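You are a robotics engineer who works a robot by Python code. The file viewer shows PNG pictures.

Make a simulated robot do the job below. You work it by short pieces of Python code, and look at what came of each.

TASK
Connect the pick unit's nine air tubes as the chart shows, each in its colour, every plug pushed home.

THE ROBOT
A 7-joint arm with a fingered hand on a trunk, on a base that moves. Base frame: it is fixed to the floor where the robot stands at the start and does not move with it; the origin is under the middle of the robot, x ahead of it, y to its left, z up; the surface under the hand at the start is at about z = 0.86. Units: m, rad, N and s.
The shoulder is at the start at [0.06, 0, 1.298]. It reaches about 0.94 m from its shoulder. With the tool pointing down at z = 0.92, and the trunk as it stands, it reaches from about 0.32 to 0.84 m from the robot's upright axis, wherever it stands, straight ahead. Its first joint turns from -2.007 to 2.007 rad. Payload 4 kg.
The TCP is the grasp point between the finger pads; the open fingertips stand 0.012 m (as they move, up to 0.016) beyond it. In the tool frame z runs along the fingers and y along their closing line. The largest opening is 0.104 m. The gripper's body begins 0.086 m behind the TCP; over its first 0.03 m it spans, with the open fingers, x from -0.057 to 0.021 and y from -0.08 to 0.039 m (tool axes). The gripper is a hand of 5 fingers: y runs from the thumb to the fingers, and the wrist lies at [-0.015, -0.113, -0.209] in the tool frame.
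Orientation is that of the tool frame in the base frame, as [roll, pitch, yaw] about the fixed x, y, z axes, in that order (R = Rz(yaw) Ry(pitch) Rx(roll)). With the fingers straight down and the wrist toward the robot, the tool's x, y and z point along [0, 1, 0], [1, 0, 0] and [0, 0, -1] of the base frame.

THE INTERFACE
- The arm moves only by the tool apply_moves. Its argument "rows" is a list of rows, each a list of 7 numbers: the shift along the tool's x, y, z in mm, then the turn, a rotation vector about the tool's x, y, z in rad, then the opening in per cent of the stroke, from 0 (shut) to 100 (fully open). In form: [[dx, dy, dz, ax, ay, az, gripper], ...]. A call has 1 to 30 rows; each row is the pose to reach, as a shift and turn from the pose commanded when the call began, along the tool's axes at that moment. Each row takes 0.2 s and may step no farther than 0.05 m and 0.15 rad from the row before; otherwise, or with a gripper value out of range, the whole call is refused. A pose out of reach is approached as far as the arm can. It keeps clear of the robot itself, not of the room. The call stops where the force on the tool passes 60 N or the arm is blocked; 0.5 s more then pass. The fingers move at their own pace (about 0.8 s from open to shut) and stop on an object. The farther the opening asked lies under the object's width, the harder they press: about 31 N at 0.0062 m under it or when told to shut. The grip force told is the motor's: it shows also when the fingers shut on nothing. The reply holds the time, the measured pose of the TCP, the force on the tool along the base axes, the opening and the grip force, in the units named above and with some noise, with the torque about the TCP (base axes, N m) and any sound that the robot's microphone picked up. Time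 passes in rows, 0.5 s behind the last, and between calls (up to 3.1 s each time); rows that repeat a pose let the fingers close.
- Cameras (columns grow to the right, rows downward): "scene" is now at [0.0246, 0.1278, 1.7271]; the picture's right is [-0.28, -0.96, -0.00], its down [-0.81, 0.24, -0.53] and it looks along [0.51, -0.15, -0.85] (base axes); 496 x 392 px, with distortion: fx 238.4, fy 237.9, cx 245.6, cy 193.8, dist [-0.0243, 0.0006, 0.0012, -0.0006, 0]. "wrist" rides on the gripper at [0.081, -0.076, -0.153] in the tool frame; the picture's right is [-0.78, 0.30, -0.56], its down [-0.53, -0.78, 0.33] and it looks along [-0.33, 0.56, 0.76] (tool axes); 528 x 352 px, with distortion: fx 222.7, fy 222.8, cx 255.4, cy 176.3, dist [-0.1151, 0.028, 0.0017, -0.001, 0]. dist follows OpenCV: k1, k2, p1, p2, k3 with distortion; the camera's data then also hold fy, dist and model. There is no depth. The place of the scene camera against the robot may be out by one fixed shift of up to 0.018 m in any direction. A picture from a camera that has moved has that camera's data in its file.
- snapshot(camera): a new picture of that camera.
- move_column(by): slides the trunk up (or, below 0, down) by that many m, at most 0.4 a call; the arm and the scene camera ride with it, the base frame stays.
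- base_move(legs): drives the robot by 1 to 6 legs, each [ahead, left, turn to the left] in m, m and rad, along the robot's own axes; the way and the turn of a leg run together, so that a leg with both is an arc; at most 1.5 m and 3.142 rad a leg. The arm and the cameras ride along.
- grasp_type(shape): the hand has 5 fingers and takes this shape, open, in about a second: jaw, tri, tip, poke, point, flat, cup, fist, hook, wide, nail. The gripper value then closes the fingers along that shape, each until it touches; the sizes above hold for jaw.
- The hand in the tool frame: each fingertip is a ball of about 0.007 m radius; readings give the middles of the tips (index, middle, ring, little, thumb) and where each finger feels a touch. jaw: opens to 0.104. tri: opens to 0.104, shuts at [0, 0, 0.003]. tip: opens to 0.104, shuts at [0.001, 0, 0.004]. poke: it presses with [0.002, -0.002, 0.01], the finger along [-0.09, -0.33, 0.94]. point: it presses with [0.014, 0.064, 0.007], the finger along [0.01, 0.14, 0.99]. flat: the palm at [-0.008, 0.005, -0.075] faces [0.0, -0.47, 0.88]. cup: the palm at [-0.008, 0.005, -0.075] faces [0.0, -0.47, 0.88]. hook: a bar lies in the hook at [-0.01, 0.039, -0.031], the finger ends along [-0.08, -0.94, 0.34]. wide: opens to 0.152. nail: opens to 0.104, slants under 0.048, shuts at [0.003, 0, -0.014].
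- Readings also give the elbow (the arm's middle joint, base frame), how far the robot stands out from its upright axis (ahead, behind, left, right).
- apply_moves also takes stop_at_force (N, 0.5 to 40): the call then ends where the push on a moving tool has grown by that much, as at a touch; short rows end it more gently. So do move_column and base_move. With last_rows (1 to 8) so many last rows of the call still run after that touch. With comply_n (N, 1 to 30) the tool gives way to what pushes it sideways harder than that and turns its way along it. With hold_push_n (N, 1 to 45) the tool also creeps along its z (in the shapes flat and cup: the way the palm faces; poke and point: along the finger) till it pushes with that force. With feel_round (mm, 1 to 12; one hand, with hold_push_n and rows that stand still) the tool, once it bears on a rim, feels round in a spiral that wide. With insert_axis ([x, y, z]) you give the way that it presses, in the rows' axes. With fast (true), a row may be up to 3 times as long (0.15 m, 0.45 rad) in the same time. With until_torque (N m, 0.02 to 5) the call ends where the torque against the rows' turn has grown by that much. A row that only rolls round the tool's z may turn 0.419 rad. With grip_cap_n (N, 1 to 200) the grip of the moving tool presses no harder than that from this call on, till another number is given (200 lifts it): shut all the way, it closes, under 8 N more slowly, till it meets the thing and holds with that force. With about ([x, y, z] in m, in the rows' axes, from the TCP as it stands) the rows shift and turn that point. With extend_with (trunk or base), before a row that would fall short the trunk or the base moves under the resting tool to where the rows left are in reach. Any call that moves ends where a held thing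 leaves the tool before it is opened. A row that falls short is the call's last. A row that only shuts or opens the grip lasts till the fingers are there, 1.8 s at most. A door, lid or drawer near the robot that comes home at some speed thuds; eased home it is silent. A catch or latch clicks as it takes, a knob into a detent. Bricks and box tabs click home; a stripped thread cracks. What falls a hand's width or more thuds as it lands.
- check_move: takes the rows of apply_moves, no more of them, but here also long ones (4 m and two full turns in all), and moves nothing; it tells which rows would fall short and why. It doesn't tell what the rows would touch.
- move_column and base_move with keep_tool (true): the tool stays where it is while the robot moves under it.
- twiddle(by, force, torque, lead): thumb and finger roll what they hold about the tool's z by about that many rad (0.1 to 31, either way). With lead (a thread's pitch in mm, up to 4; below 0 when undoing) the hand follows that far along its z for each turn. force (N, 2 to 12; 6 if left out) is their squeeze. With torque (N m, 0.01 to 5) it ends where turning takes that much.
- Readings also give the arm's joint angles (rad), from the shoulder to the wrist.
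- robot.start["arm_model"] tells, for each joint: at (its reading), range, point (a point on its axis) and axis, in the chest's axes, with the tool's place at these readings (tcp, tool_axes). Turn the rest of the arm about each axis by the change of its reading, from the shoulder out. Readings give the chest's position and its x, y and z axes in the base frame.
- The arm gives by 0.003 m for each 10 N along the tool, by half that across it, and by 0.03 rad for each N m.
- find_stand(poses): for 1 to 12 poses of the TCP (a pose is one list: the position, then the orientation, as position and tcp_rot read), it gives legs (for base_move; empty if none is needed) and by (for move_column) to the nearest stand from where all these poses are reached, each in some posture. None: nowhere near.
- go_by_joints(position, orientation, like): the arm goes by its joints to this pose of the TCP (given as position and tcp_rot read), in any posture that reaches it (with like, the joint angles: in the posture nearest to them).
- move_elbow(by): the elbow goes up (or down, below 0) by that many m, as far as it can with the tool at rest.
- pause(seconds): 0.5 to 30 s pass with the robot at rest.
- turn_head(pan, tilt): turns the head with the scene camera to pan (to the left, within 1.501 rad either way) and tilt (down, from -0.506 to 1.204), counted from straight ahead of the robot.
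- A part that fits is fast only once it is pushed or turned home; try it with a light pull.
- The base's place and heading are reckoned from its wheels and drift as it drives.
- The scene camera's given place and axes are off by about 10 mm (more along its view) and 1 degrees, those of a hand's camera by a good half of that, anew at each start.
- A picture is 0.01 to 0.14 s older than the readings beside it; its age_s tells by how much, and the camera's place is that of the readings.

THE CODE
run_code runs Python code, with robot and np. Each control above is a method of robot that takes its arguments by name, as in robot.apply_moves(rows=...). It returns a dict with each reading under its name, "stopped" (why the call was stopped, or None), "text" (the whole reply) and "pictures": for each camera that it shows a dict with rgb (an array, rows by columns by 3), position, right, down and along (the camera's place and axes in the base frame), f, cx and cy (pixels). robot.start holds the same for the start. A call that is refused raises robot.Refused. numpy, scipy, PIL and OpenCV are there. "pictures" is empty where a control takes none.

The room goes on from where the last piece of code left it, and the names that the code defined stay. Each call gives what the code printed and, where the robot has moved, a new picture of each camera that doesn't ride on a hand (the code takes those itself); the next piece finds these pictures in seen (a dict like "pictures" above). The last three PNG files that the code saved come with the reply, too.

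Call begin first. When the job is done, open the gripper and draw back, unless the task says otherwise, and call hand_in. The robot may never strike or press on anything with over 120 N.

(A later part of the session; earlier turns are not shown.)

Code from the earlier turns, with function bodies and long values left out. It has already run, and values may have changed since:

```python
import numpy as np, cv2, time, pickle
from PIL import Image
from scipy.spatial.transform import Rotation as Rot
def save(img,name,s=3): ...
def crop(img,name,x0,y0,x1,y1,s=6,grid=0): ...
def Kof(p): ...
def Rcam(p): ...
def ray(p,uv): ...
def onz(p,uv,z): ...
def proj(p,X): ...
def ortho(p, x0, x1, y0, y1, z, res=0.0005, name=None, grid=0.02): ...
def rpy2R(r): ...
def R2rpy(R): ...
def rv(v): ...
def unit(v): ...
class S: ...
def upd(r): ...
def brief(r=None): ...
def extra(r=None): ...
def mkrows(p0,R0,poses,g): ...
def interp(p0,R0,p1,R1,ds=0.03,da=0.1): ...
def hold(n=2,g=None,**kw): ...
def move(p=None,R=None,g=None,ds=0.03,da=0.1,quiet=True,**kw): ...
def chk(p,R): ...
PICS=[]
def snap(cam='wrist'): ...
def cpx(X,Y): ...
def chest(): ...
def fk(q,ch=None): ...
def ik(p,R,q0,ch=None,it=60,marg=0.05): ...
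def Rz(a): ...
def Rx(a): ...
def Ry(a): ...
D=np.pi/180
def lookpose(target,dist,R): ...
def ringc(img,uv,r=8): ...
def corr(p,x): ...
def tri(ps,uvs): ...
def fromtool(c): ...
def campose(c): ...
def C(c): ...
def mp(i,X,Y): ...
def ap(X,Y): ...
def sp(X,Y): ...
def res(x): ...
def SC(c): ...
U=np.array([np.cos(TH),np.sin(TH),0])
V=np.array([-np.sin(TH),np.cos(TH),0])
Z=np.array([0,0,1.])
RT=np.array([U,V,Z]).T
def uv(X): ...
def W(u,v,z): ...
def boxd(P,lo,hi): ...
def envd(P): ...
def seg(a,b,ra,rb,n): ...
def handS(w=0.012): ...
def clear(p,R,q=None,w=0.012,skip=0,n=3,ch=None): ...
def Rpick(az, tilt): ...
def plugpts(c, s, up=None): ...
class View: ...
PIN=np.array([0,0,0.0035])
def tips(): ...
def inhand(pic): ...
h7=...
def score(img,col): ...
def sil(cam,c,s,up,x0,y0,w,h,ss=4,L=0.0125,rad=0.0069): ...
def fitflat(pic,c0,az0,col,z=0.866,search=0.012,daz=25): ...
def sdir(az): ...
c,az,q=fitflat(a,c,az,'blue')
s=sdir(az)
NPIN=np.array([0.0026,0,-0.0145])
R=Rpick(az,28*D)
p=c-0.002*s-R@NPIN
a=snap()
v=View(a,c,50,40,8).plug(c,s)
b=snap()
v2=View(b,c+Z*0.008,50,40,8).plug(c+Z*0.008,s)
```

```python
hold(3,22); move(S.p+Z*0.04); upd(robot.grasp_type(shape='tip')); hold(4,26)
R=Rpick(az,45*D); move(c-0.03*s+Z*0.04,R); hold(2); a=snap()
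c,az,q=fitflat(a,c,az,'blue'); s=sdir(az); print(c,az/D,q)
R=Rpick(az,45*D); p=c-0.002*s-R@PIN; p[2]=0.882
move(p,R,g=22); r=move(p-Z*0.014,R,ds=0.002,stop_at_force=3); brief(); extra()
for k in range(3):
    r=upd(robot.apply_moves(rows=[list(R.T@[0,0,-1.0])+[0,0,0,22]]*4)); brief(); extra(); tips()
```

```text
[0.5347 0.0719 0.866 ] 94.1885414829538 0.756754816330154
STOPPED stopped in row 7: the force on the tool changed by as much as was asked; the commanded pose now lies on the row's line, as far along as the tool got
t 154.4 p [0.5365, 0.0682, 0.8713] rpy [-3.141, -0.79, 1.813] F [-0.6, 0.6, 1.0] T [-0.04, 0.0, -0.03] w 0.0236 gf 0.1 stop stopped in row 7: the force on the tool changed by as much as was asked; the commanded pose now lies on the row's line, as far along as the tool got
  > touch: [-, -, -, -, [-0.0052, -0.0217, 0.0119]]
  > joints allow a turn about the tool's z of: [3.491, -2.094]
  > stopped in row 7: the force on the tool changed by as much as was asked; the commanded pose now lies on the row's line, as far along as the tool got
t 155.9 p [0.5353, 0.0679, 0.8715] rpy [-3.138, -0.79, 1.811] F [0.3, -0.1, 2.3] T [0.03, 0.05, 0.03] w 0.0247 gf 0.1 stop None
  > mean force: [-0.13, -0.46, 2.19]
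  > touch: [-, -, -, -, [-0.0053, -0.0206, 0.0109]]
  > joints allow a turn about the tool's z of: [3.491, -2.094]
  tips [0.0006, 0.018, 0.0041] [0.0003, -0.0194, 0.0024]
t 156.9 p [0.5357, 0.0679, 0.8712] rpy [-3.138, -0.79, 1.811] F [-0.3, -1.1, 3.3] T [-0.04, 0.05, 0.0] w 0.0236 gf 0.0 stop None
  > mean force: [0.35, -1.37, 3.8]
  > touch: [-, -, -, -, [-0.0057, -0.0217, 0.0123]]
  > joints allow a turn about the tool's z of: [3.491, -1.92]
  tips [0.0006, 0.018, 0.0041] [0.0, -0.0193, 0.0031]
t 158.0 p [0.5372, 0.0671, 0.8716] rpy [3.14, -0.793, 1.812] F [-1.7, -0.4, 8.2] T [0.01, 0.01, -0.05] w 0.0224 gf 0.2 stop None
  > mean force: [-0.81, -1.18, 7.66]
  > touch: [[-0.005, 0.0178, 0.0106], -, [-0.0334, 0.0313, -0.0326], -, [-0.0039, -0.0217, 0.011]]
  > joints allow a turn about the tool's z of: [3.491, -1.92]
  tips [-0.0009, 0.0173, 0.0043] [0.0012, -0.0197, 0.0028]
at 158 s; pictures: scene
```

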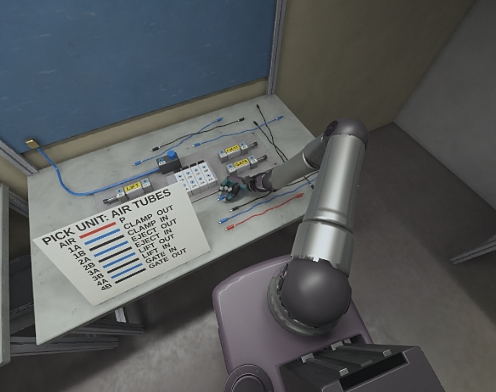

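```python
r=upd(robot.apply_moves(rows=[list(R.T@[0,0,0.8])+[0,0,0,22]]*2)); brief()
r=hold(5,0,grip_cap_n=5); brief(); extra(); tips()
z0=S.p[2]; cT=S.R.T@(c-S.p); sT=S.R.T@s; upT=S.R.T@Z
vs=[inhand(snap())]
for dz in (0.01,0.03):
    r=move(S.p+Z*dz,ds=0.004); r=hold(2); brief(); extra(); tips(); vs.append(inhand(snap()))
Image.fromarray(np.hstack([v.im[100:560,100:700] for v in vs])).save('a.png')
crop(snap('scene')['rgb'],'b.png',190,120,350,240,5)
```

```text
t 159.1 p [0.5363, 0.0669, 0.8722] rpy [-3.14, -0.793, 1.81] F [-1.6, -0.5, 7.9] T [-0.03, 0.16, -0.02] w 0.0194 gf 0.0 stop None
t 160.8 p [0.5346, 0.0675, 0.8709] rpy [-3.14, -0.791, 1.811] F [-0.8, 0.1, 3.1] T [0.01, 0.04, 0.03] w 0.0126 gf 5.1 stop None
  > mean force: [-1.3, -0.53, 3.82]
  > touch: [[-0.001, 0.0075, 0.005], -, -, -, [-0.0008, -0.0084, 0.0063]]
  > joints allow a turn about the tool's z of: [3.491, -1.92]
  tips [0.0011, 0.0115, 0.0031] [0.0019, -0.0105, 0.0022]
t 162.6 p [0.5362, 0.0669, 0.8804] rpy [-3.14, -0.791, 1.811] F [-0.1, 0.2, -0.1] T [0.01, -0.01, -0.03] w 0.0075 gf 3.0 stop None
  > mean force: [0.38, -0.17, -0.6]
  > touch: [[-0.0006, 0.0066, 0.0061], -, -, -, [-0.0004, -0.0054, 0.0057]]
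  > joints allow a turn about the tool's z of: [3.491, -2.269]
  tips [0.0005, 0.0112, 0.0038] [0.0005, -0.0109, 0.0035]
t 165.3 p [0.5364, 0.0681, 0.91] rpy [-3.14, -0.791, 1.811] F [-0.1, -0.3, 0.6] T [0.0, 0.02, -0.02] w 0.0071 gf 2.9 stop None
  > mean force: [0.21, -0.44, -0.31]
  > touch: [[-0.0004, 0.0055, 0.0059], -, -, -, [-0.0011, -0.0042, 0.0061]]
  > joints allow a turn about the tool's z of: [3.491, -5.411]
  tips [0.0006, 0.0107, 0.0033] [0.0005, -0.0109, 0.0035]
at 166 s; pictures: scene, a.png, b.png
```

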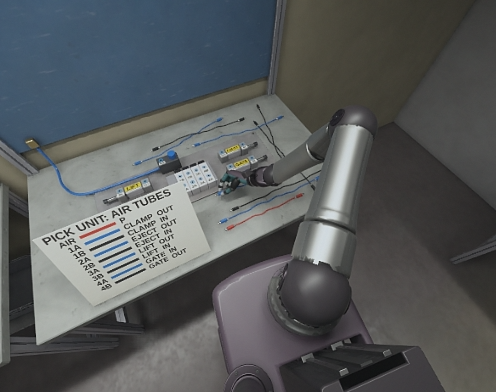

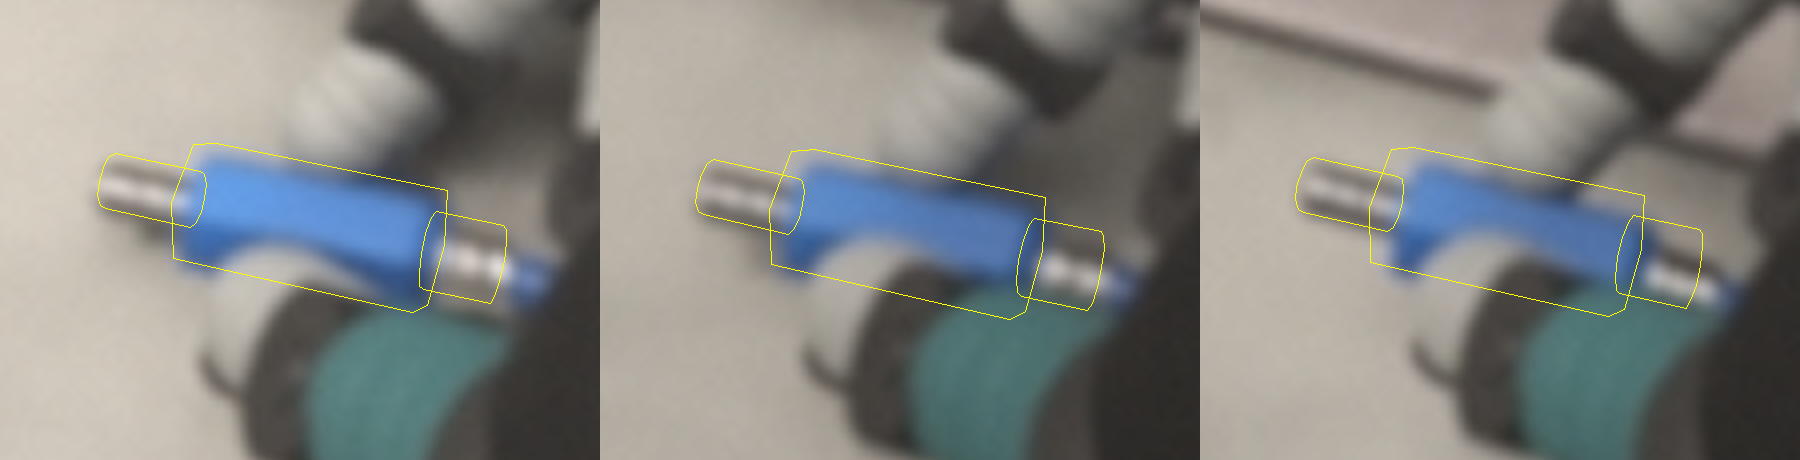

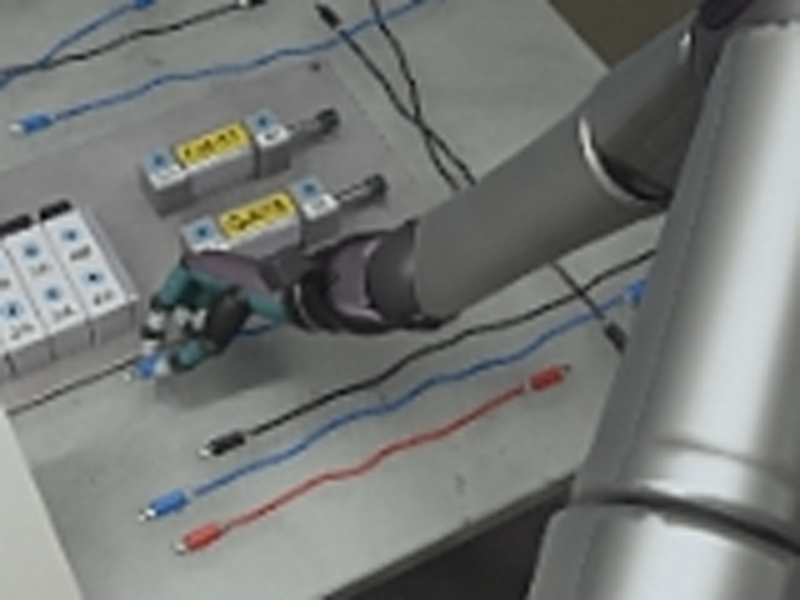

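```python
c=W(0.512,-0.03,0.866); p=c-0.002*s-R@PIN; p[2]=0.8765
move(p+Z*0.015,R,ds=0.006); move(p,R,ds=0.004); brief(); extra()
hold(4,22); move(S.p+Z*0.04)
upd(robot.grasp_type(shape='nail')); hold(4,22)
R=Rpick(az,10*D); move(c-0.03*s+Z*0.025,R); hold(2); a=snap()
c,az,q=fitflat(a,c,az,'blue'); s=sdir(az); print(uv(c),az/D,q)
View(a,c,60,45,6).plug(c,s).save('b.png')
R=Rpick(az,0*D); p=c-0.000*s-R@NPIN; p[2]=0.873; print(clear(p,R,S.q))
move(p,R,g=22); r=move(p-Z*0.026,R,ds=0.002,stop_at_force=3); brief(); extra()
r=hold(5,0,grip_cap_n=5,hold_push_n=3); brief(); extra(); tips()
cT=S.R.T@(c-S.p); sT=S.R.T@s; upT=S.R.T@Z
vs=[inhand(snap())]
move(S.p+Z*0.008,ds=0.004); r=hold(2); brief(); extra(); tips(); vs.append(inhand(snap()))
Image.fromarray(np.hstack([v.im[100:560,100:700] for v in vs])).save('a.png')
```

```text
STOPPED stopped in row 3: the held thing left the tool; the commanded pose is now the measured one
t 168.4 p [0.5109, 0.053, 0.8902] rpy [3.141, -0.783, 1.816] F [-0.4, -0.7, -0.1] T [-0.01, 0.0, 0.01] w 0.0 gf 2.7 stop stopped in row 3: the held thing left the tool; the commanded pose is now the measured one
  > joints allow a turn about the tool's z of: [3.665, -5.236]
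  > stopped in row 3: the held thing left the tool; the commanded pose is now the measured one
[ 0.5121 -0.0281  0.866 ] 103.93278875747448 0.7732217209380775
[(0.002, 'table', 'h0'), (0.0318, 'plate', 'h3'), (0.0417, 'manif', 'h6')]
STOPPED stopped in row 10: the force on the tool changed by as much as was asked; the commanded pose now lies on the row's line, as far along as the tool got
t 181.1 p [0.5084, 0.0586, 0.861] rpy [-3.141, 0.002, 1.982] F [1.2, -0.4, 1.7] T [0.0, 0.08, 0.03] w 0.023 gf 0.0 stop stopped in row 10: the force on the tool changed by as much as was asked; the commanded pose now lies on the row's line, as far along as the tool got
  > touch: [-, -, -, -, [-0.0001, -0.043, -0.0113]]
  > joints allow a turn about the tool's z of: [6.283, -0.349]
  > stopped in row 10: the force on the tool changed by as much as was asked; the commanded pose now lies on the row's line, as far along as the tool got
t 183.1 p [0.5105, 0.058, 0.8615] rpy [3.138, 0.002, 1.978] F [0.1, 0.2, 2.8] T [0.0, 0.02, -0.01] w 0.0051 gf 4.8 stop None
  > mean force: [0.16, -0.33, 3.96]
  > touch: [[0.0001, 0.0025, -0.0084], -, -, -, [-0.0012, -0.0076, -0.0077]]
  > joints allow a turn about the tool's z of: [6.283, -0.349]
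  tips [0.0038, 0.0082, -0.0147] [0.0035, -0.0121, -0.0148]
STOPPED stopped in row 3: the held thing left the tool; the commanded pose is now the measured one
t 185.5 p [0.5112, 0.0582, 0.8667] rpy [3.14, 0.001, 1.98] F [-0.7, -0.4, -0.3] T [-0.01, -0.03, 0.0] w 0.0 gf 4.7 stop None
  > mean force: [-0.05, -0.05, -0.06]
  > joints allow a turn about the tool's z of: [6.283, -0.349]
  tips [0.0036, 0.0046, -0.0155] [0.0026, -0.0082, -0.0161]
at 186 s; pictures: scene, b.png, a.png
```

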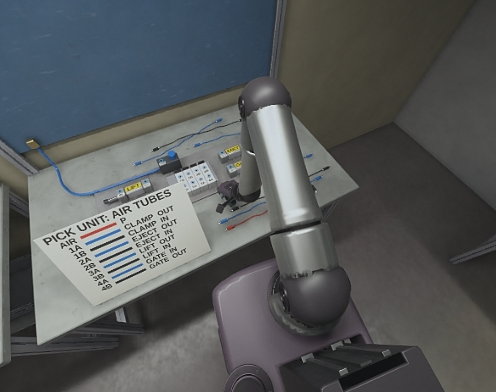

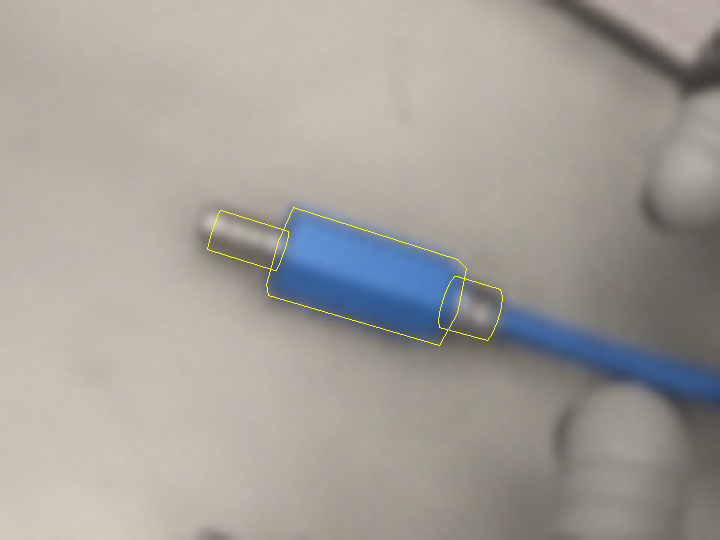

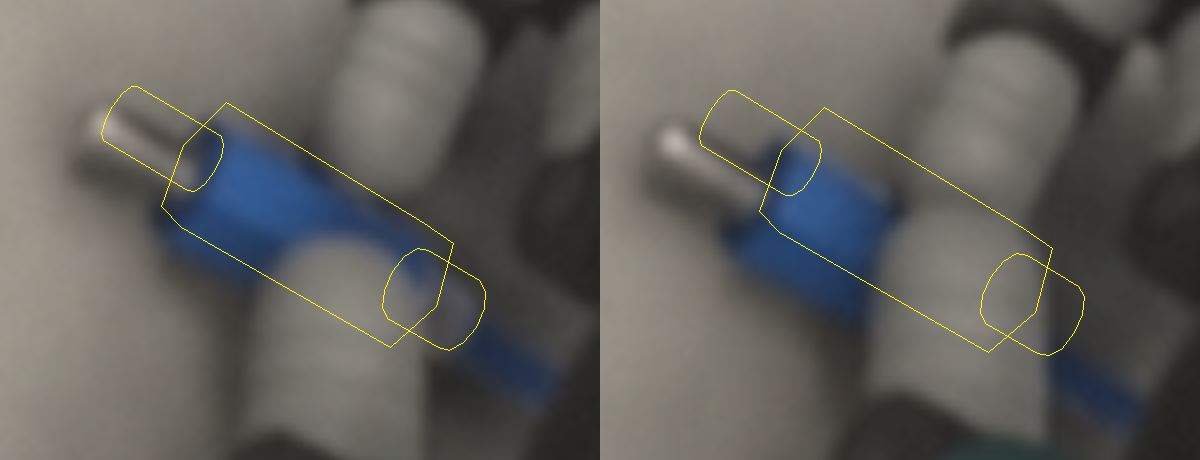

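```python
h8=r'''
def shape(sh,g):
    if S.r['shape']!=sh: upd(robot.grasp_type(shape=sh))
    hold(4,g)
def look_plug(c,az,col,R,back=0.03,up=0.035,name='b.png',search=0.012,daz=25,off=np.zeros(3)):
    pin=PIN if S.r['shape']!='nail' else NPIN
    move(c-back*sdir(az)+Z*up-R@pin+off,R); hold(2); a=snap()
    c,az,q=fitflat(a,c,az,col,z=c[2],search=search,daz=daz); print('plug uv',uv(c),'az',round(az/D,1),'q',round(q,2))
    if name: View(a,c,60,45,5).plug(c,sdir(az)).save(name)
    return c,az
def down(dist,F=3):
    import io,contextlib
    with contextlib.redirect_stdout(io.StringIO()): r=move(S.p-Z*dist,S.R,ds=0.002,stop_at_force=F)
    print('down: z',S.p[2],'stopped' if r['stopped'] else 'no touch',r.get('touch')); return r
def st(tag=''):
    r=S.r; print(tag,'uv',uv(S.p),'F',r.get('mean force',r['force']),'w',r['gripper_width'],'gf',r['grip_force'],'touch',r.get('touch'),'stop',r['stopped'])
    for l in r['text'].split('\n'):
        if any(k in l for k in('sound','click','thud','felt','feel','microphone','heard')): print('   >>',l)
'''
exec(h8)
hold(3,22); move(S.p+Z*0.04); shape('tip',24)
c,az=look_plug(c,az,'blue',Rpick(az,30*D)); s=sdir(az)
R=Rpick(az,30*D); p=c-R@PIN; p[2]=0.883; move(p,R,g=22); down(0.016,2)
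hold(5,0,grip_cap_n=5); st()
c=W(0.513,0.05,0.866); az=90*D; R=Rpick(az,30*D); p=c-R@PIN; p[2]=S.p[2]+0.0008; print(clear(p,R,S.q))
move(p,R,ds=0.006,da=0.04); st(); hold(4,22); move(S.p+Z*0.04); shape('nail',22)
c,az=look_plug(c,az,'blue',Rpick(az,28*D)); print(S.r.keys())
```

```text
plug uv [ 0.5095 -0.0273  0.866 ] az 104.2 q 0.77
down: z 0.8721 stopped None
 uv [ 0.509  -0.0268  0.8728] F [-0.06, 0.37, 1.17] w 0.0055 gf 4.6 touch [[0.0, 0.0054, 0.0068], None, None, None, [-0.0008, -0.0071, 0.0059]] stop None
[(0.003, 'table', 'h11'), (0.0303, 'plate', 'h4'), (0.0367, 'chart', 'h58')]
 uv [0.5141 0.047  0.8737] F [0.0, -1.0, 1.3] w 0.0027 gf 5.0 touch [[0.0005, 0.0042, 0.006], None, None, None, [-0.0001, -0.0056, 0.0065]] stop None
plug uv [0.5119 0.0458 0.866 ] az 92.5 q 0.75
dict_keys(['stopped', 'text', 'time_s', 'position', 'tcp_rot', 'force', 'mean force', 'wrist_torque', 'gripper_width', 'grip_force', 'shape', 'fingertips', 'joint angles', 'elbow', "joints allow a turn about the tool's z of", 'trunk travel left (down, up)', 'robot x, y, heading', 'stands out', 'chest position', 'chest axes', 'head pan, tilt', 'pictures'])
at 211 s; pictures: scene, b.png
```

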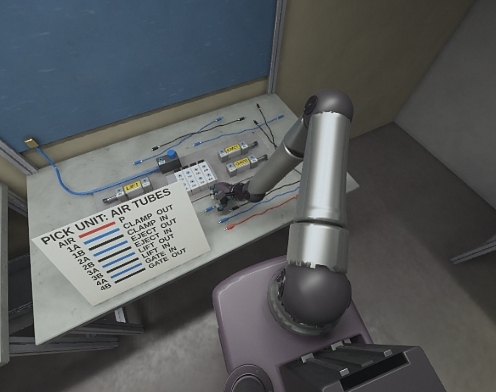

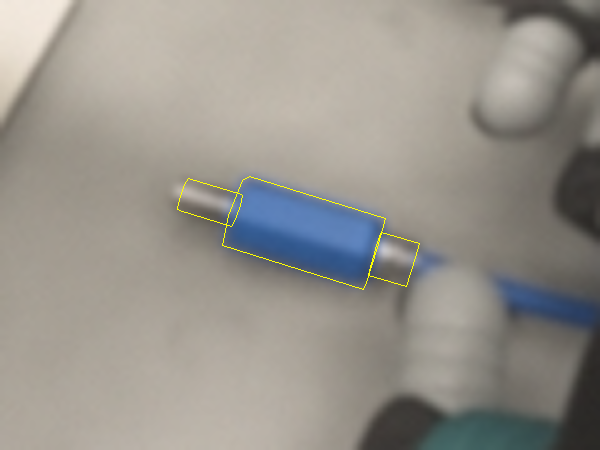

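```python
s=sdir(az); R=Rpick(az,28*D); p=c-0.002*s-R@NPIN; p[2]=0.873; print(clear(p,R,S.q))
move(p,R,g=22); down(0.026,3); st()
r=hold(5,0,grip_cap_n=5,hold_push_n=3); st(); tips()
cT=S.R.T@(c-S.p); sT=S.R.T@s; upT=S.R.T@Z
vs=[inhand(snap())]
move(S.p+Z*0.008,ds=0.004); r=hold(2); st(); tips(); vs.append(inhand(snap()))
r=hold(10); st(); tips(); vs.append(inhand(snap()))
Image.fromarray(np.hstack([v.im[100:560,100:700] for v in vs])).save('a.png')
```

```text
[(0.0024, 'table', 'h11'), (0.031, 'plate', 'h5'), (0.034, 'chart', 'h58')]
down: z 0.855 stopped [[-0.0035, 0.0197, -0.0078], None, None, None, [-0.002, -0.0219, -0.0066]]
 uv [0.5124 0.0495 0.855 ] F [0.5, -1.2, 0.7] w 0.0227 gf 0.1 touch [[-0.0035, 0.0197, -0.0078], None, None, None, [-0.002, -0.0219, -0.0066]] stop stopped in row 12: the force on the tool changed by as much as was asked; the commanded pose now lies on the row's line, as far along as the tool got
 uv [0.5114 0.0509 0.8545] F [0.24, -0.04, 2.93] w 0.0084 gf 5.3 touch [[0.0018, 0.0067, -0.0113], None, None, None, [0.0024, -0.0071, -0.0129]] stop None
  tips [0.0033, 0.0097, -0.0141] [0.0027, -0.0126, -0.0155]
 uv [0.5116 0.049  0.8612] F [0.06, -0.14, -0.16] w 0.0083 gf 3.2 touch [[0.0028, 0.0061, -0.0112], None, None, None, [0.002, -0.0082, -0.0115]] stop None
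  tips [0.0033, 0.0122, -0.014] [0.0027, -0.0126, -0.0155]
 uv [0.5117 0.0494 0.8614] F [0.01, 0.09, -0.15] w 0.0074 gf 2.9 touch [[0.0029, 0.0035, -0.0089], None, None, None, [0.0031, -0.0085, -0.0091]] stop None
  tips [0.0031, 0.0092, -0.014] [0.0026, -0.0145, -0.0139]
at 220 s; pictures: scene, a.png
```

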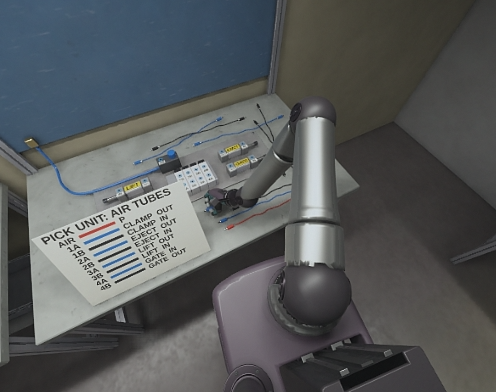

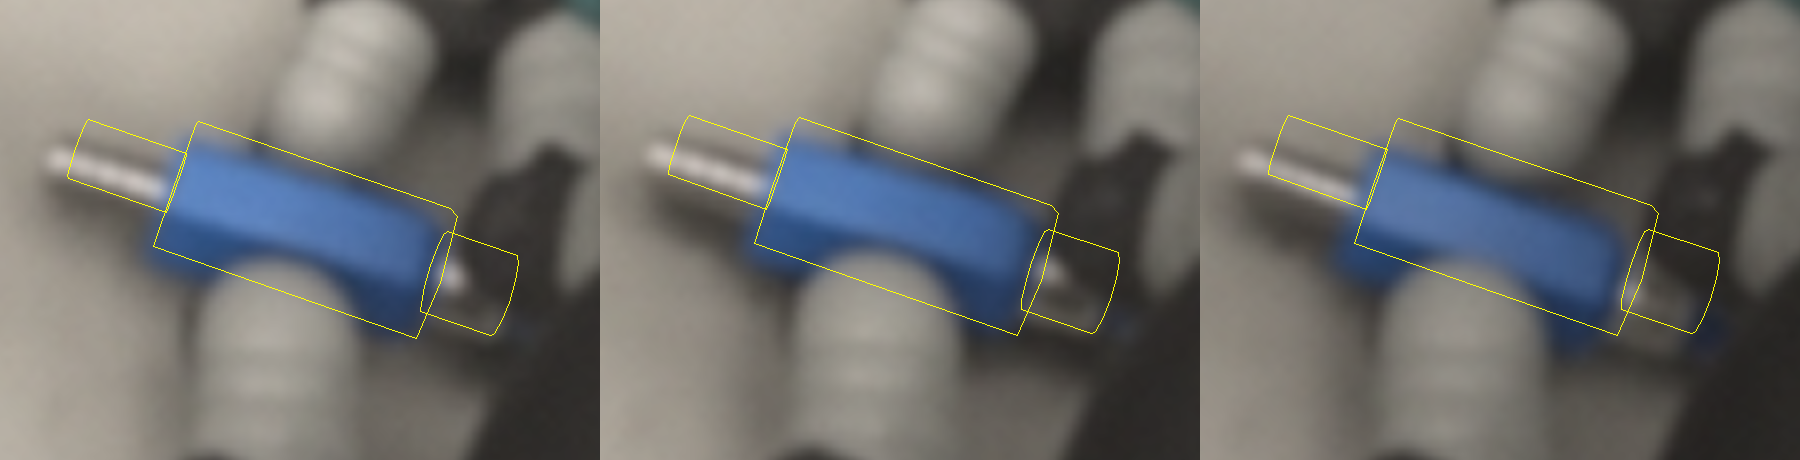

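```python
vs=[]
for k in range(3):
    upd(robot.pause(seconds=5)); st(); tips(); vs.append(inhand(snap()))
Image.fromarray(np.hstack([v.im[100:560,100:700] for v in vs])).save('a.png')
```

```text
uv [0.5116 0.0495 0.8614] F [0.01, -0.14, -0.3] w 0.0074 gf 2.9 touch [[0.0032, 0.0048, -0.0089], None, None, None, [0.0049, -0.0088, -0.0088]] stop None
  tips [0.0026, 0.0105, -0.0142] [0.0028, -0.0133, -0.0144]
 uv [0.5116 0.0495 0.8614] F [0.07, -0.1, -0.04] w 0.0074 gf 3.8 touch [[0.003, 0.0043, -0.0092], None, None, None, [0.0046, -0.009, -0.0092]] stop None
  tips [0.0026, 0.0105, -0.0142] [0.0028, -0.0133, -0.0144]
 uv [0.5116 0.0495 0.8614] F [0.18, -0.11, -0.21] w 0.0074 gf 3.0 touch [[0.0031, 0.0052, -0.0094], None, None, None, [0.0044, -0.0093, -0.0088]] stop None
  tips [0.0026, 0.0105, -0.0142] [0.0028, -0.0133, -0.0144]
at 235 s; pictures: scene, a.png
```

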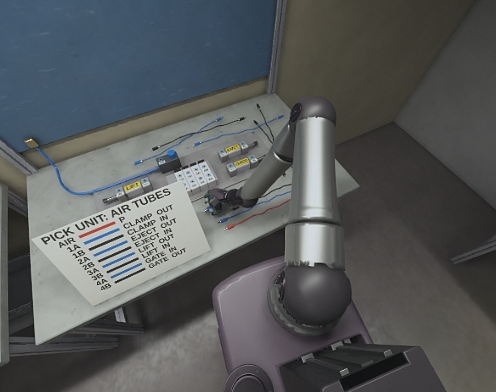

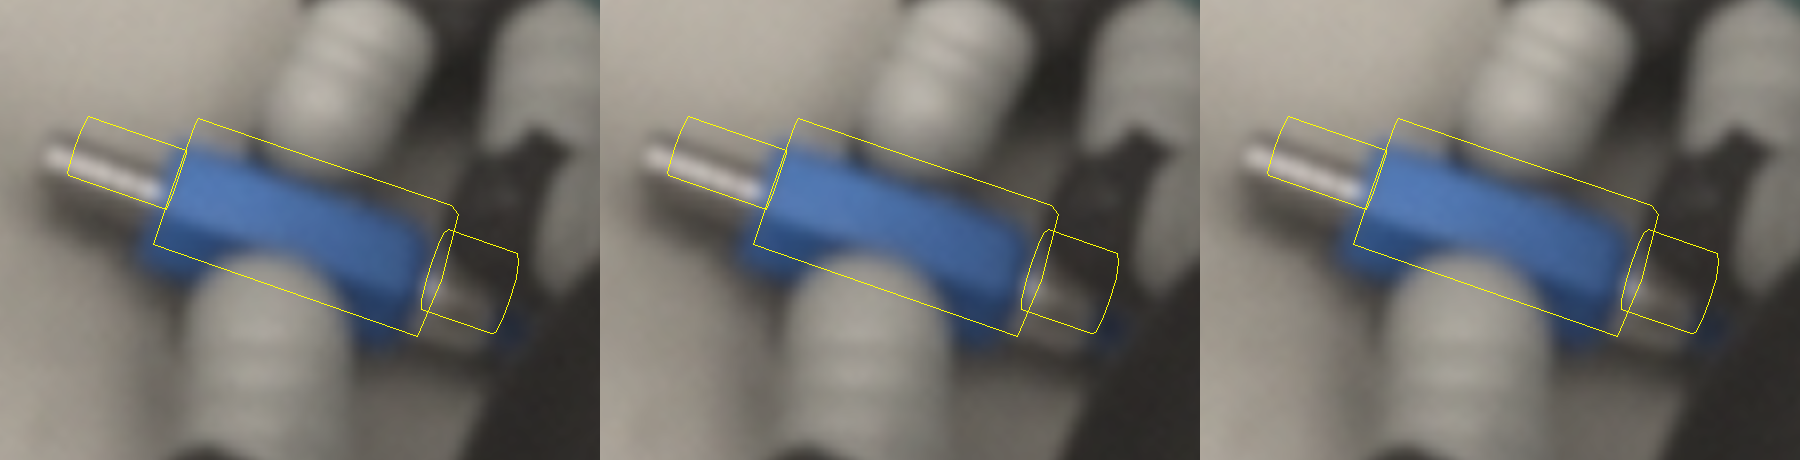

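```python
vs=[]
move(S.p+Z*0.03,ds=0.005); hold(5); st(); tips(); vs.append(inhand(snap()))
move(S.p-Z*0.022,ds=0.005)
for cap in (9,15):
    hold(10,0,grip_cap_n=cap); st(str(cap)); tips(); vs.append(inhand(snap()))
Image.fromarray(np.hstack([v.im[100:560,100:700] for v in vs])).save('a.png')
```

```text
uv [0.5115 0.0474 0.892 ] F [-0.24, -0.23, -0.55] w 0.0073 gf 2.8 touch [[0.0013, 0.004, -0.0107], None, None, None, [0.0052, -0.0082, -0.009]] stop None
  tips [0.0026, 0.0105, -0.0142] [0.0028, -0.0133, -0.0144]
9 uv [0.5121 0.0504 0.8686] F [0.01, -0.11, -0.06] w 0.0061 gf 3.6 touch [[0.002, 0.0061, -0.0083], None, None, None, [0.0053, -0.0083, -0.008]] stop None
  tips [0.0038, 0.0095, -0.0124] [0.0018, -0.0121, -0.0155]
15 uv [0.5121 0.0504 0.8686] F [-0.01, -0.14, -0.07] w 0.0057 gf 7.2 touch [[0.0024, 0.0044, -0.0079], None, None, None, [0.0055, -0.0084, -0.0101]] stop None
  tips [0.0028, 0.0088, -0.0119] [0.0031, -0.0131, -0.0151]
at 244 s; pictures: scene, a.png
```

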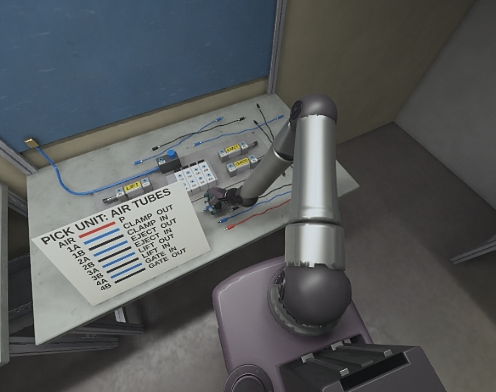

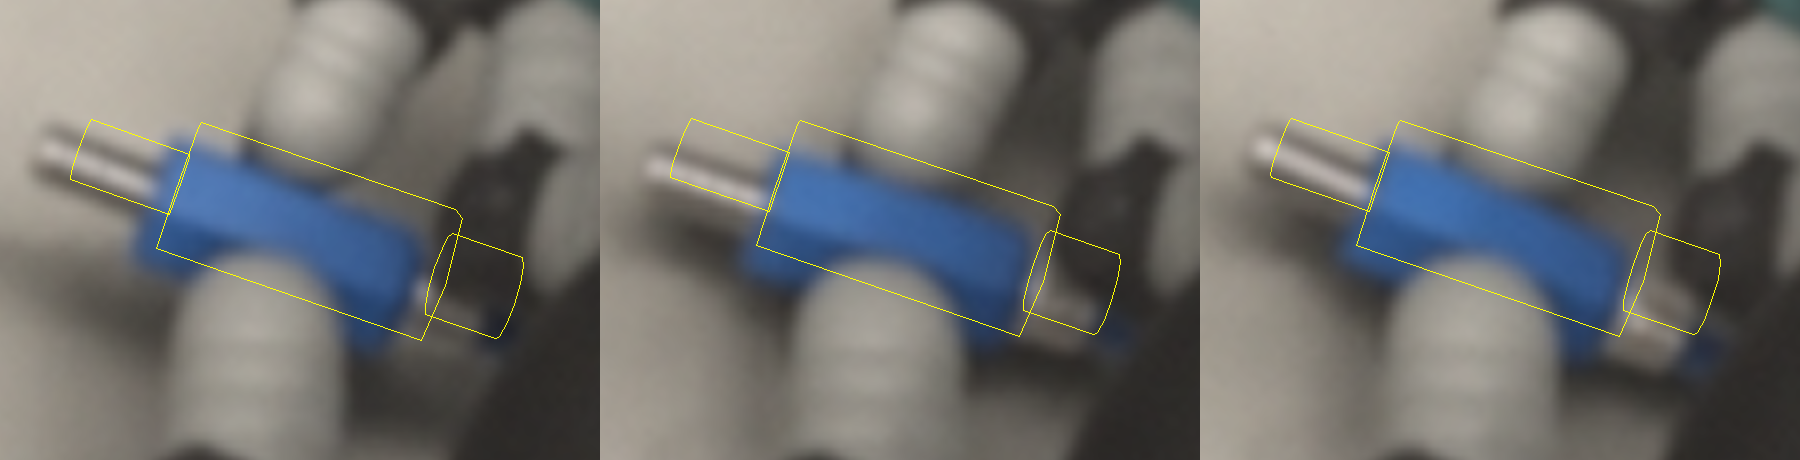

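```python
hold(3,0,grip_cap_n=8)
upd(robot.turn_head(pan=-0.1,tilt=0.95))
P0=W(0.512,-0.06,0.96)
ims=[];vs=[]
for t in (28,0,-25):
    R=Rpick(92*D,t*D); p=P0-R@NPIN; print(clear(p,R,S.q))
    move(p,R,ds=0.01,da=0.06); hold(2); st(); vs.append(inhand(snap())); ims.append(View(snap('scene'),P0-0.08*V,75,50,4).im)
Image.fromarray(np.vstack([np.hstack([v.im[100:560,100:700] for v in vs]),np.hstack(ims)])).save('a.png')
```

```text
[(0.0709, 'manif', 'h3'), (0.0751, 'gate', 'h28'), (0.0753, 'table', 'h11')]
 uv [ 0.5095 -0.0551  0.9456] F [0.43, -0.15, 0.13] w 0.0057 gf 4.2 touch [[0.0017, 0.0038, -0.0093], None, None, None, [0.0036, -0.0076, -0.0096]] stop None
[(0.0692, 'chart', 'h58'), (0.0706, 'manif', 'h3'), (0.0745, 'table', 'h0')]
 uv [ 0.5129 -0.0649  0.9456] F [-0.05, 0.11, -0.53] w 0.0057 gf 3.9 touch [[0.0005, 0.0043, -0.0094], None, None, None, [0.0024, -0.0084, -0.0098]] stop None
[(0.0144, 'chart', 'h58'), (0.0686, 'manif', 'h5'), (0.0772, 'table', 'h11')]
 uv [ 0.5137 -0.0665  0.9486] F [-0.1, -0.16, -0.28] w 0.0057 gf 3.4 touch [[0.0012, 0.0044, -0.0086], None, None, None, [0.0014, -0.0076, -0.0102]] stop None
at 256 s; pictures: scene, a.png
```

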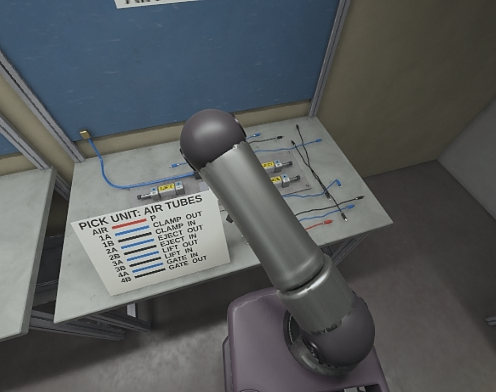

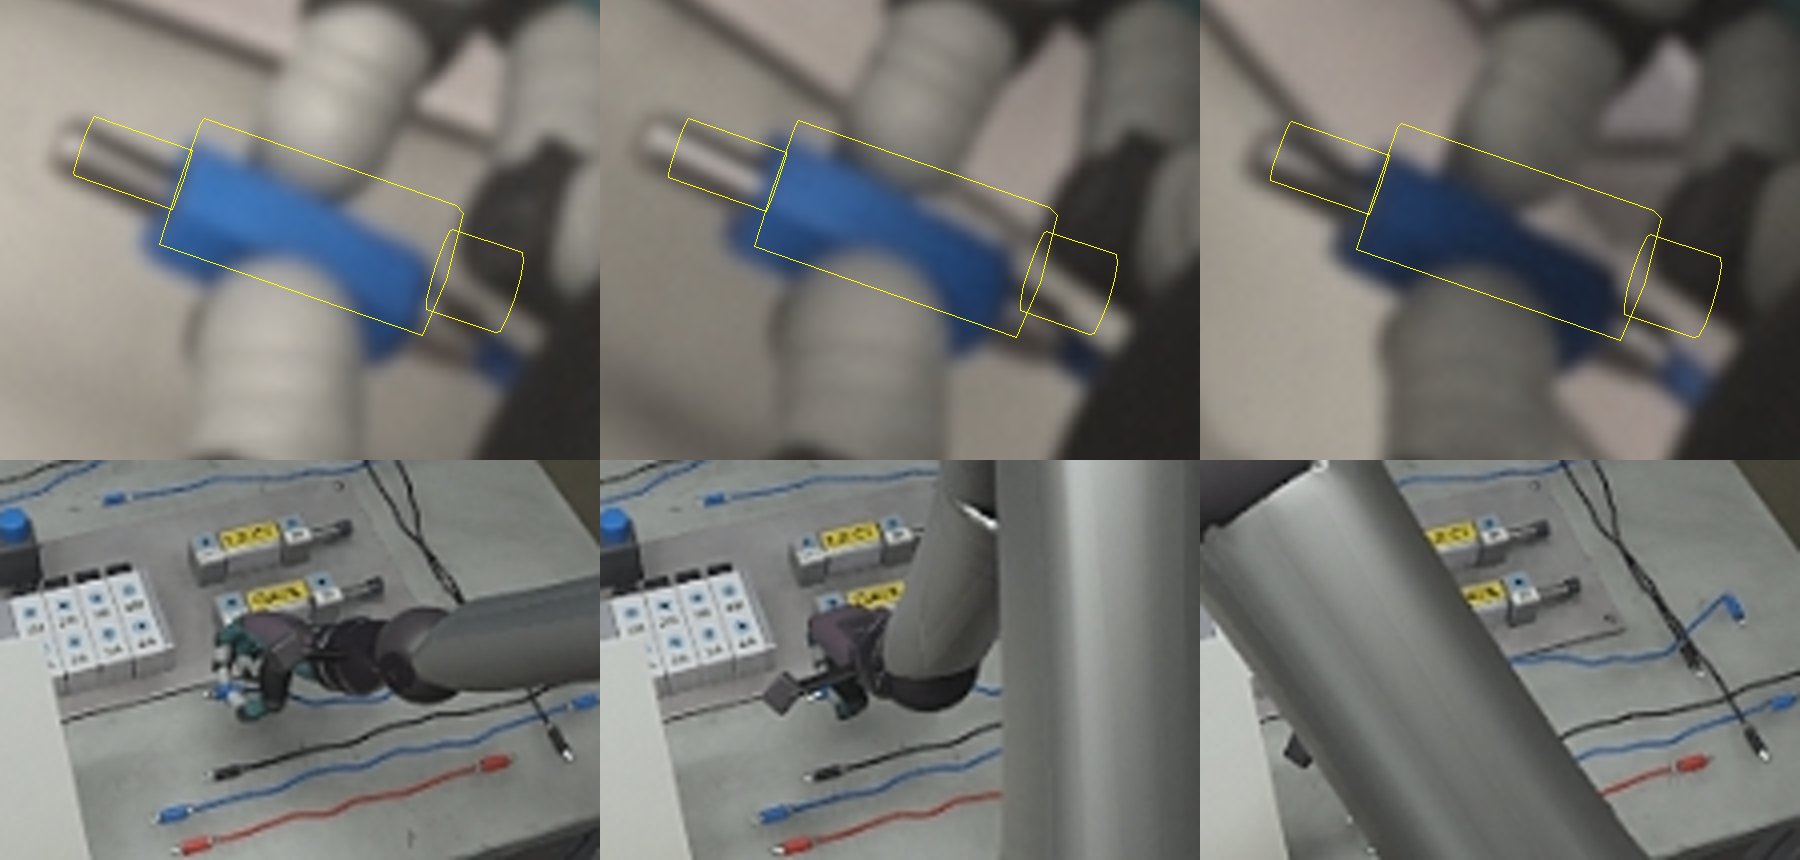

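```python
R=Rpick(92*D,28*D); move(P0-R@NPIN,R,ds=0.01,da=0.06); st()
a=snap('scene')
upd(robot.turn_head(pan=0.05,tilt=0.45)); b=snap('scene'); upd(robot.turn_head(pan=-0.1,tilt=0.95))
save(b['rgb'],'b.png',2); View(a,P0-0.2*V,70,50,8).save('a.png')
```

```text
uv [ 0.5124 -0.0562  0.9454] F [0.0, -0.1, -0.4] w 0.0056 gf 3.6 touch [[0.0004, 0.0045, -0.0087], None, None, None, [0.0009, -0.008, -0.0093]] stop None
at 262 s; pictures: scene, b.png, a.png
```

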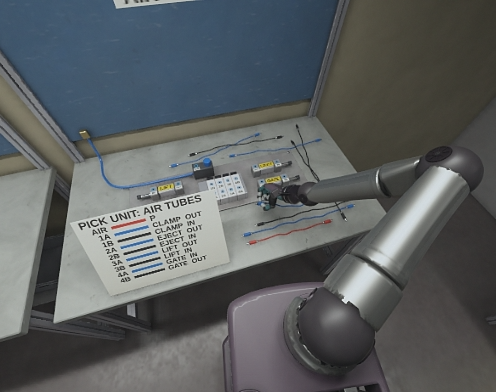

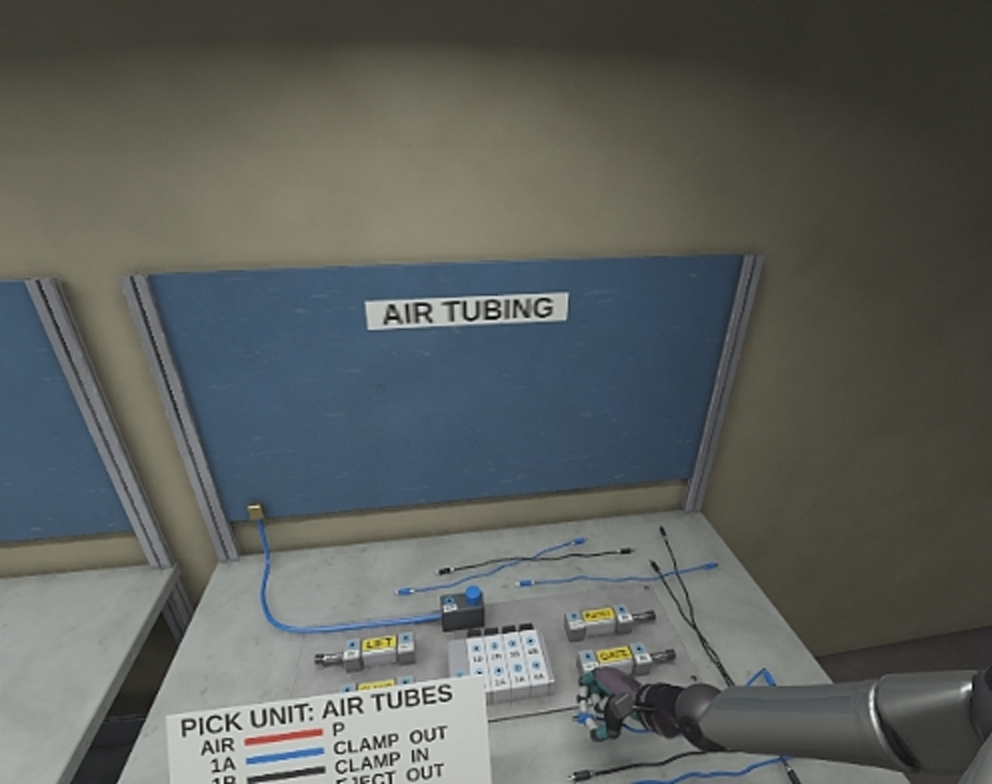

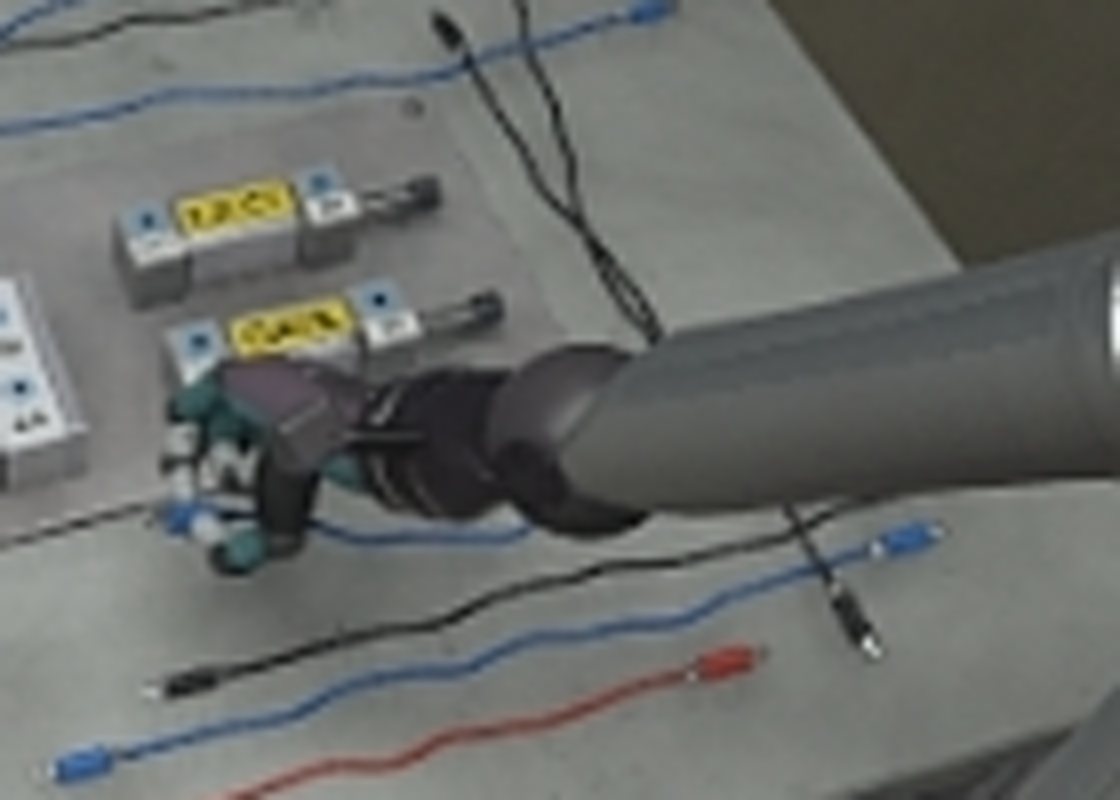

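```python
h9=r'''
def pathclear(ps,q=None,ign=()):
    q=S.q.copy() if q is None else q; worst=(1,'','',0); ikerr=0
    for i,(p,R) in enumerate(ps):
        q,e=ik(p,R,q); ikerr=max(ikerr,e)
        for d,k,l in clear(p,R,q,w=S.r['gripper_width'],n=30):
            fing=l[0]=='h' and int(l[1:])<42
            if fing and k not in('chart','gusset','wall','knob'):
                if k in ign or 'fing' in ign: continue
                m=d+0.02
            elif l[0]=='a': m=d-0.01
            elif k in('chart','gusset','wall'): m=d
            else: m=d+0.02
            if m<worst[0]: worst=(round(m,4),k,l,i,d)
    return worst,ikerr,q
class Unsafe(Exception): pass
def go(p=None,R=None,g=None,ds=0.02,da=0.08,ign=(),marg=0.018,chunk=8,**kw):
    p=S.p.copy() if p is None else np.array(p,float); R=S.R.copy() if R is None else R
    if g is not None: S.g=g
    ps=interp(S.p,S.R,p,R,ds,da)
    while ps:
        w,e,q=pathclear(ps,ign=ign)
        if w[0]<marg: raise Unsafe('clearance %s ik %.4f'%(w,e))
        part=ps[:chunk]; ps=ps[chunk:]
        r=upd(robot.apply_moves(rows=mkrows(S.p,S.R,part,S.g),**kw))
        if r['stopped']: raise Unsafe('stopped: '+r['stopped'])
        e=np.linalg.norm(S.p-part[-1][0]); ea=np.linalg.norm(Rot.from_matrix(S.R.T@part[-1][1]).as_rotvec())
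        if e>0.008 or ea>0.05: extra(); raise Unsafe('fell short by %.4f %.3f q=%s'%(e,ea,S.q))
    return r
def RB(az,t): return Rpick(az+np.pi,-t)
def gopin(P,R,**kw): return go(np.array(P)-R@(NPIN if S.r['shape']=='nail' else PIN),R,**kw)
def pin(): return S.p+S.R@(NPIN if S.r['shape']=='nail' else PIN)
'''
exec(h9)
print(len(handS()))
gopin(W(0.52,-0.12,0.93),Rpick(50*D,20*D),ds=0.01,da=0.06); st()
gopin(W(0.525,-0.12,0.91),Rpick(5*D,10*D),ds=0.01,da=0.06); st(); print(S.q)
gopin(W(0.525,-0.12,0.876),S.R,ds=0.005,ign=('fing',)); st()
hold(4,22); go(S.p+Z*0.06,ign=('fing',))
c=W(0.525,-0.12,0.866); az=0
c,az=look_plug(c,az,'blue',Rpick(20*D,20*D),name=None,up=0.05); save(PICS[-1]['rgb'],'a.png',2)
```

```text
62
 uv [ 0.5215 -0.1164  0.9167] F [0.9, 0.2, 0.4] w 0.0056 gf 3.0 touch [[0.0004, 0.0043, -0.0094], None, None, None, [0.0009, -0.0077, -0.009]] stop None
 uv [ 0.5247 -0.12    0.8953] F [-0.1, -0.9, -0.4] w 0.0056 gf 3.1 touch [[0.0008, 0.004, -0.0092], None, None, None, [0.0037, -0.0082, -0.0092]] stop None
[-0.188  1.143 -0.026  1.758  1.585 -0.607 -0.11 ]
 uv [ 0.5235 -0.1193  0.8619] F [0.3, 0.3, -0.2] w 0.0056 gf 3.5 touch [[0.0017, 0.0034, -0.0087], None, None, None, [0.003, -0.0073, -0.0097]] stop None
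plug uv [ 0.5374 -0.1511  0.866 ] az 25.7 q -0.0
at 278 s; pictures: scene, a.png
```

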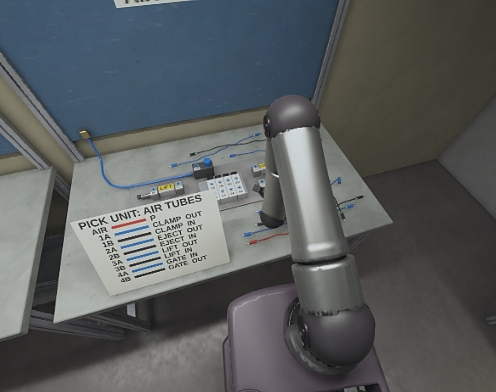

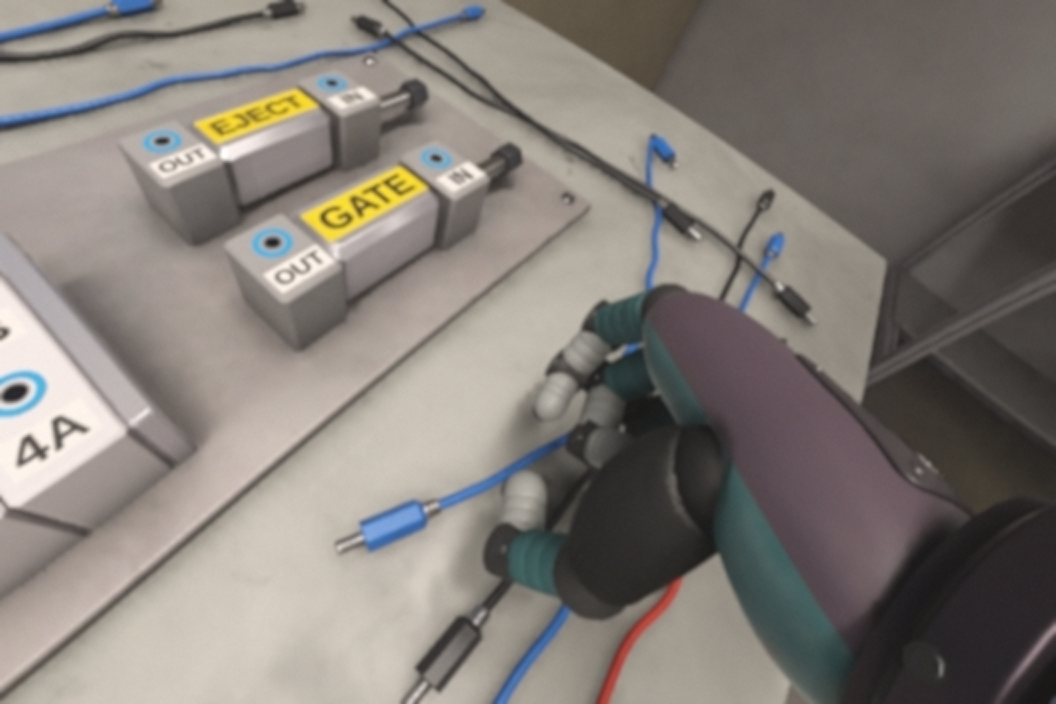

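```python
a=PICS[-1]; print(uv(onz(C(a),(393/2,525/2),0.866)))
gopin(W(0.50,-0.30,0.97),Rpick(60*D,20*D)); 
gopin(W(0.52,-0.48,0.95),Rpick(90*D,30*D)); hold(2); a=snap(); save(a['rgb'],'a.png',2.5)
```

```text
[ 0.5182 -0.0698  0.866 ]
at 285 s; pictures: scene, a.png
```

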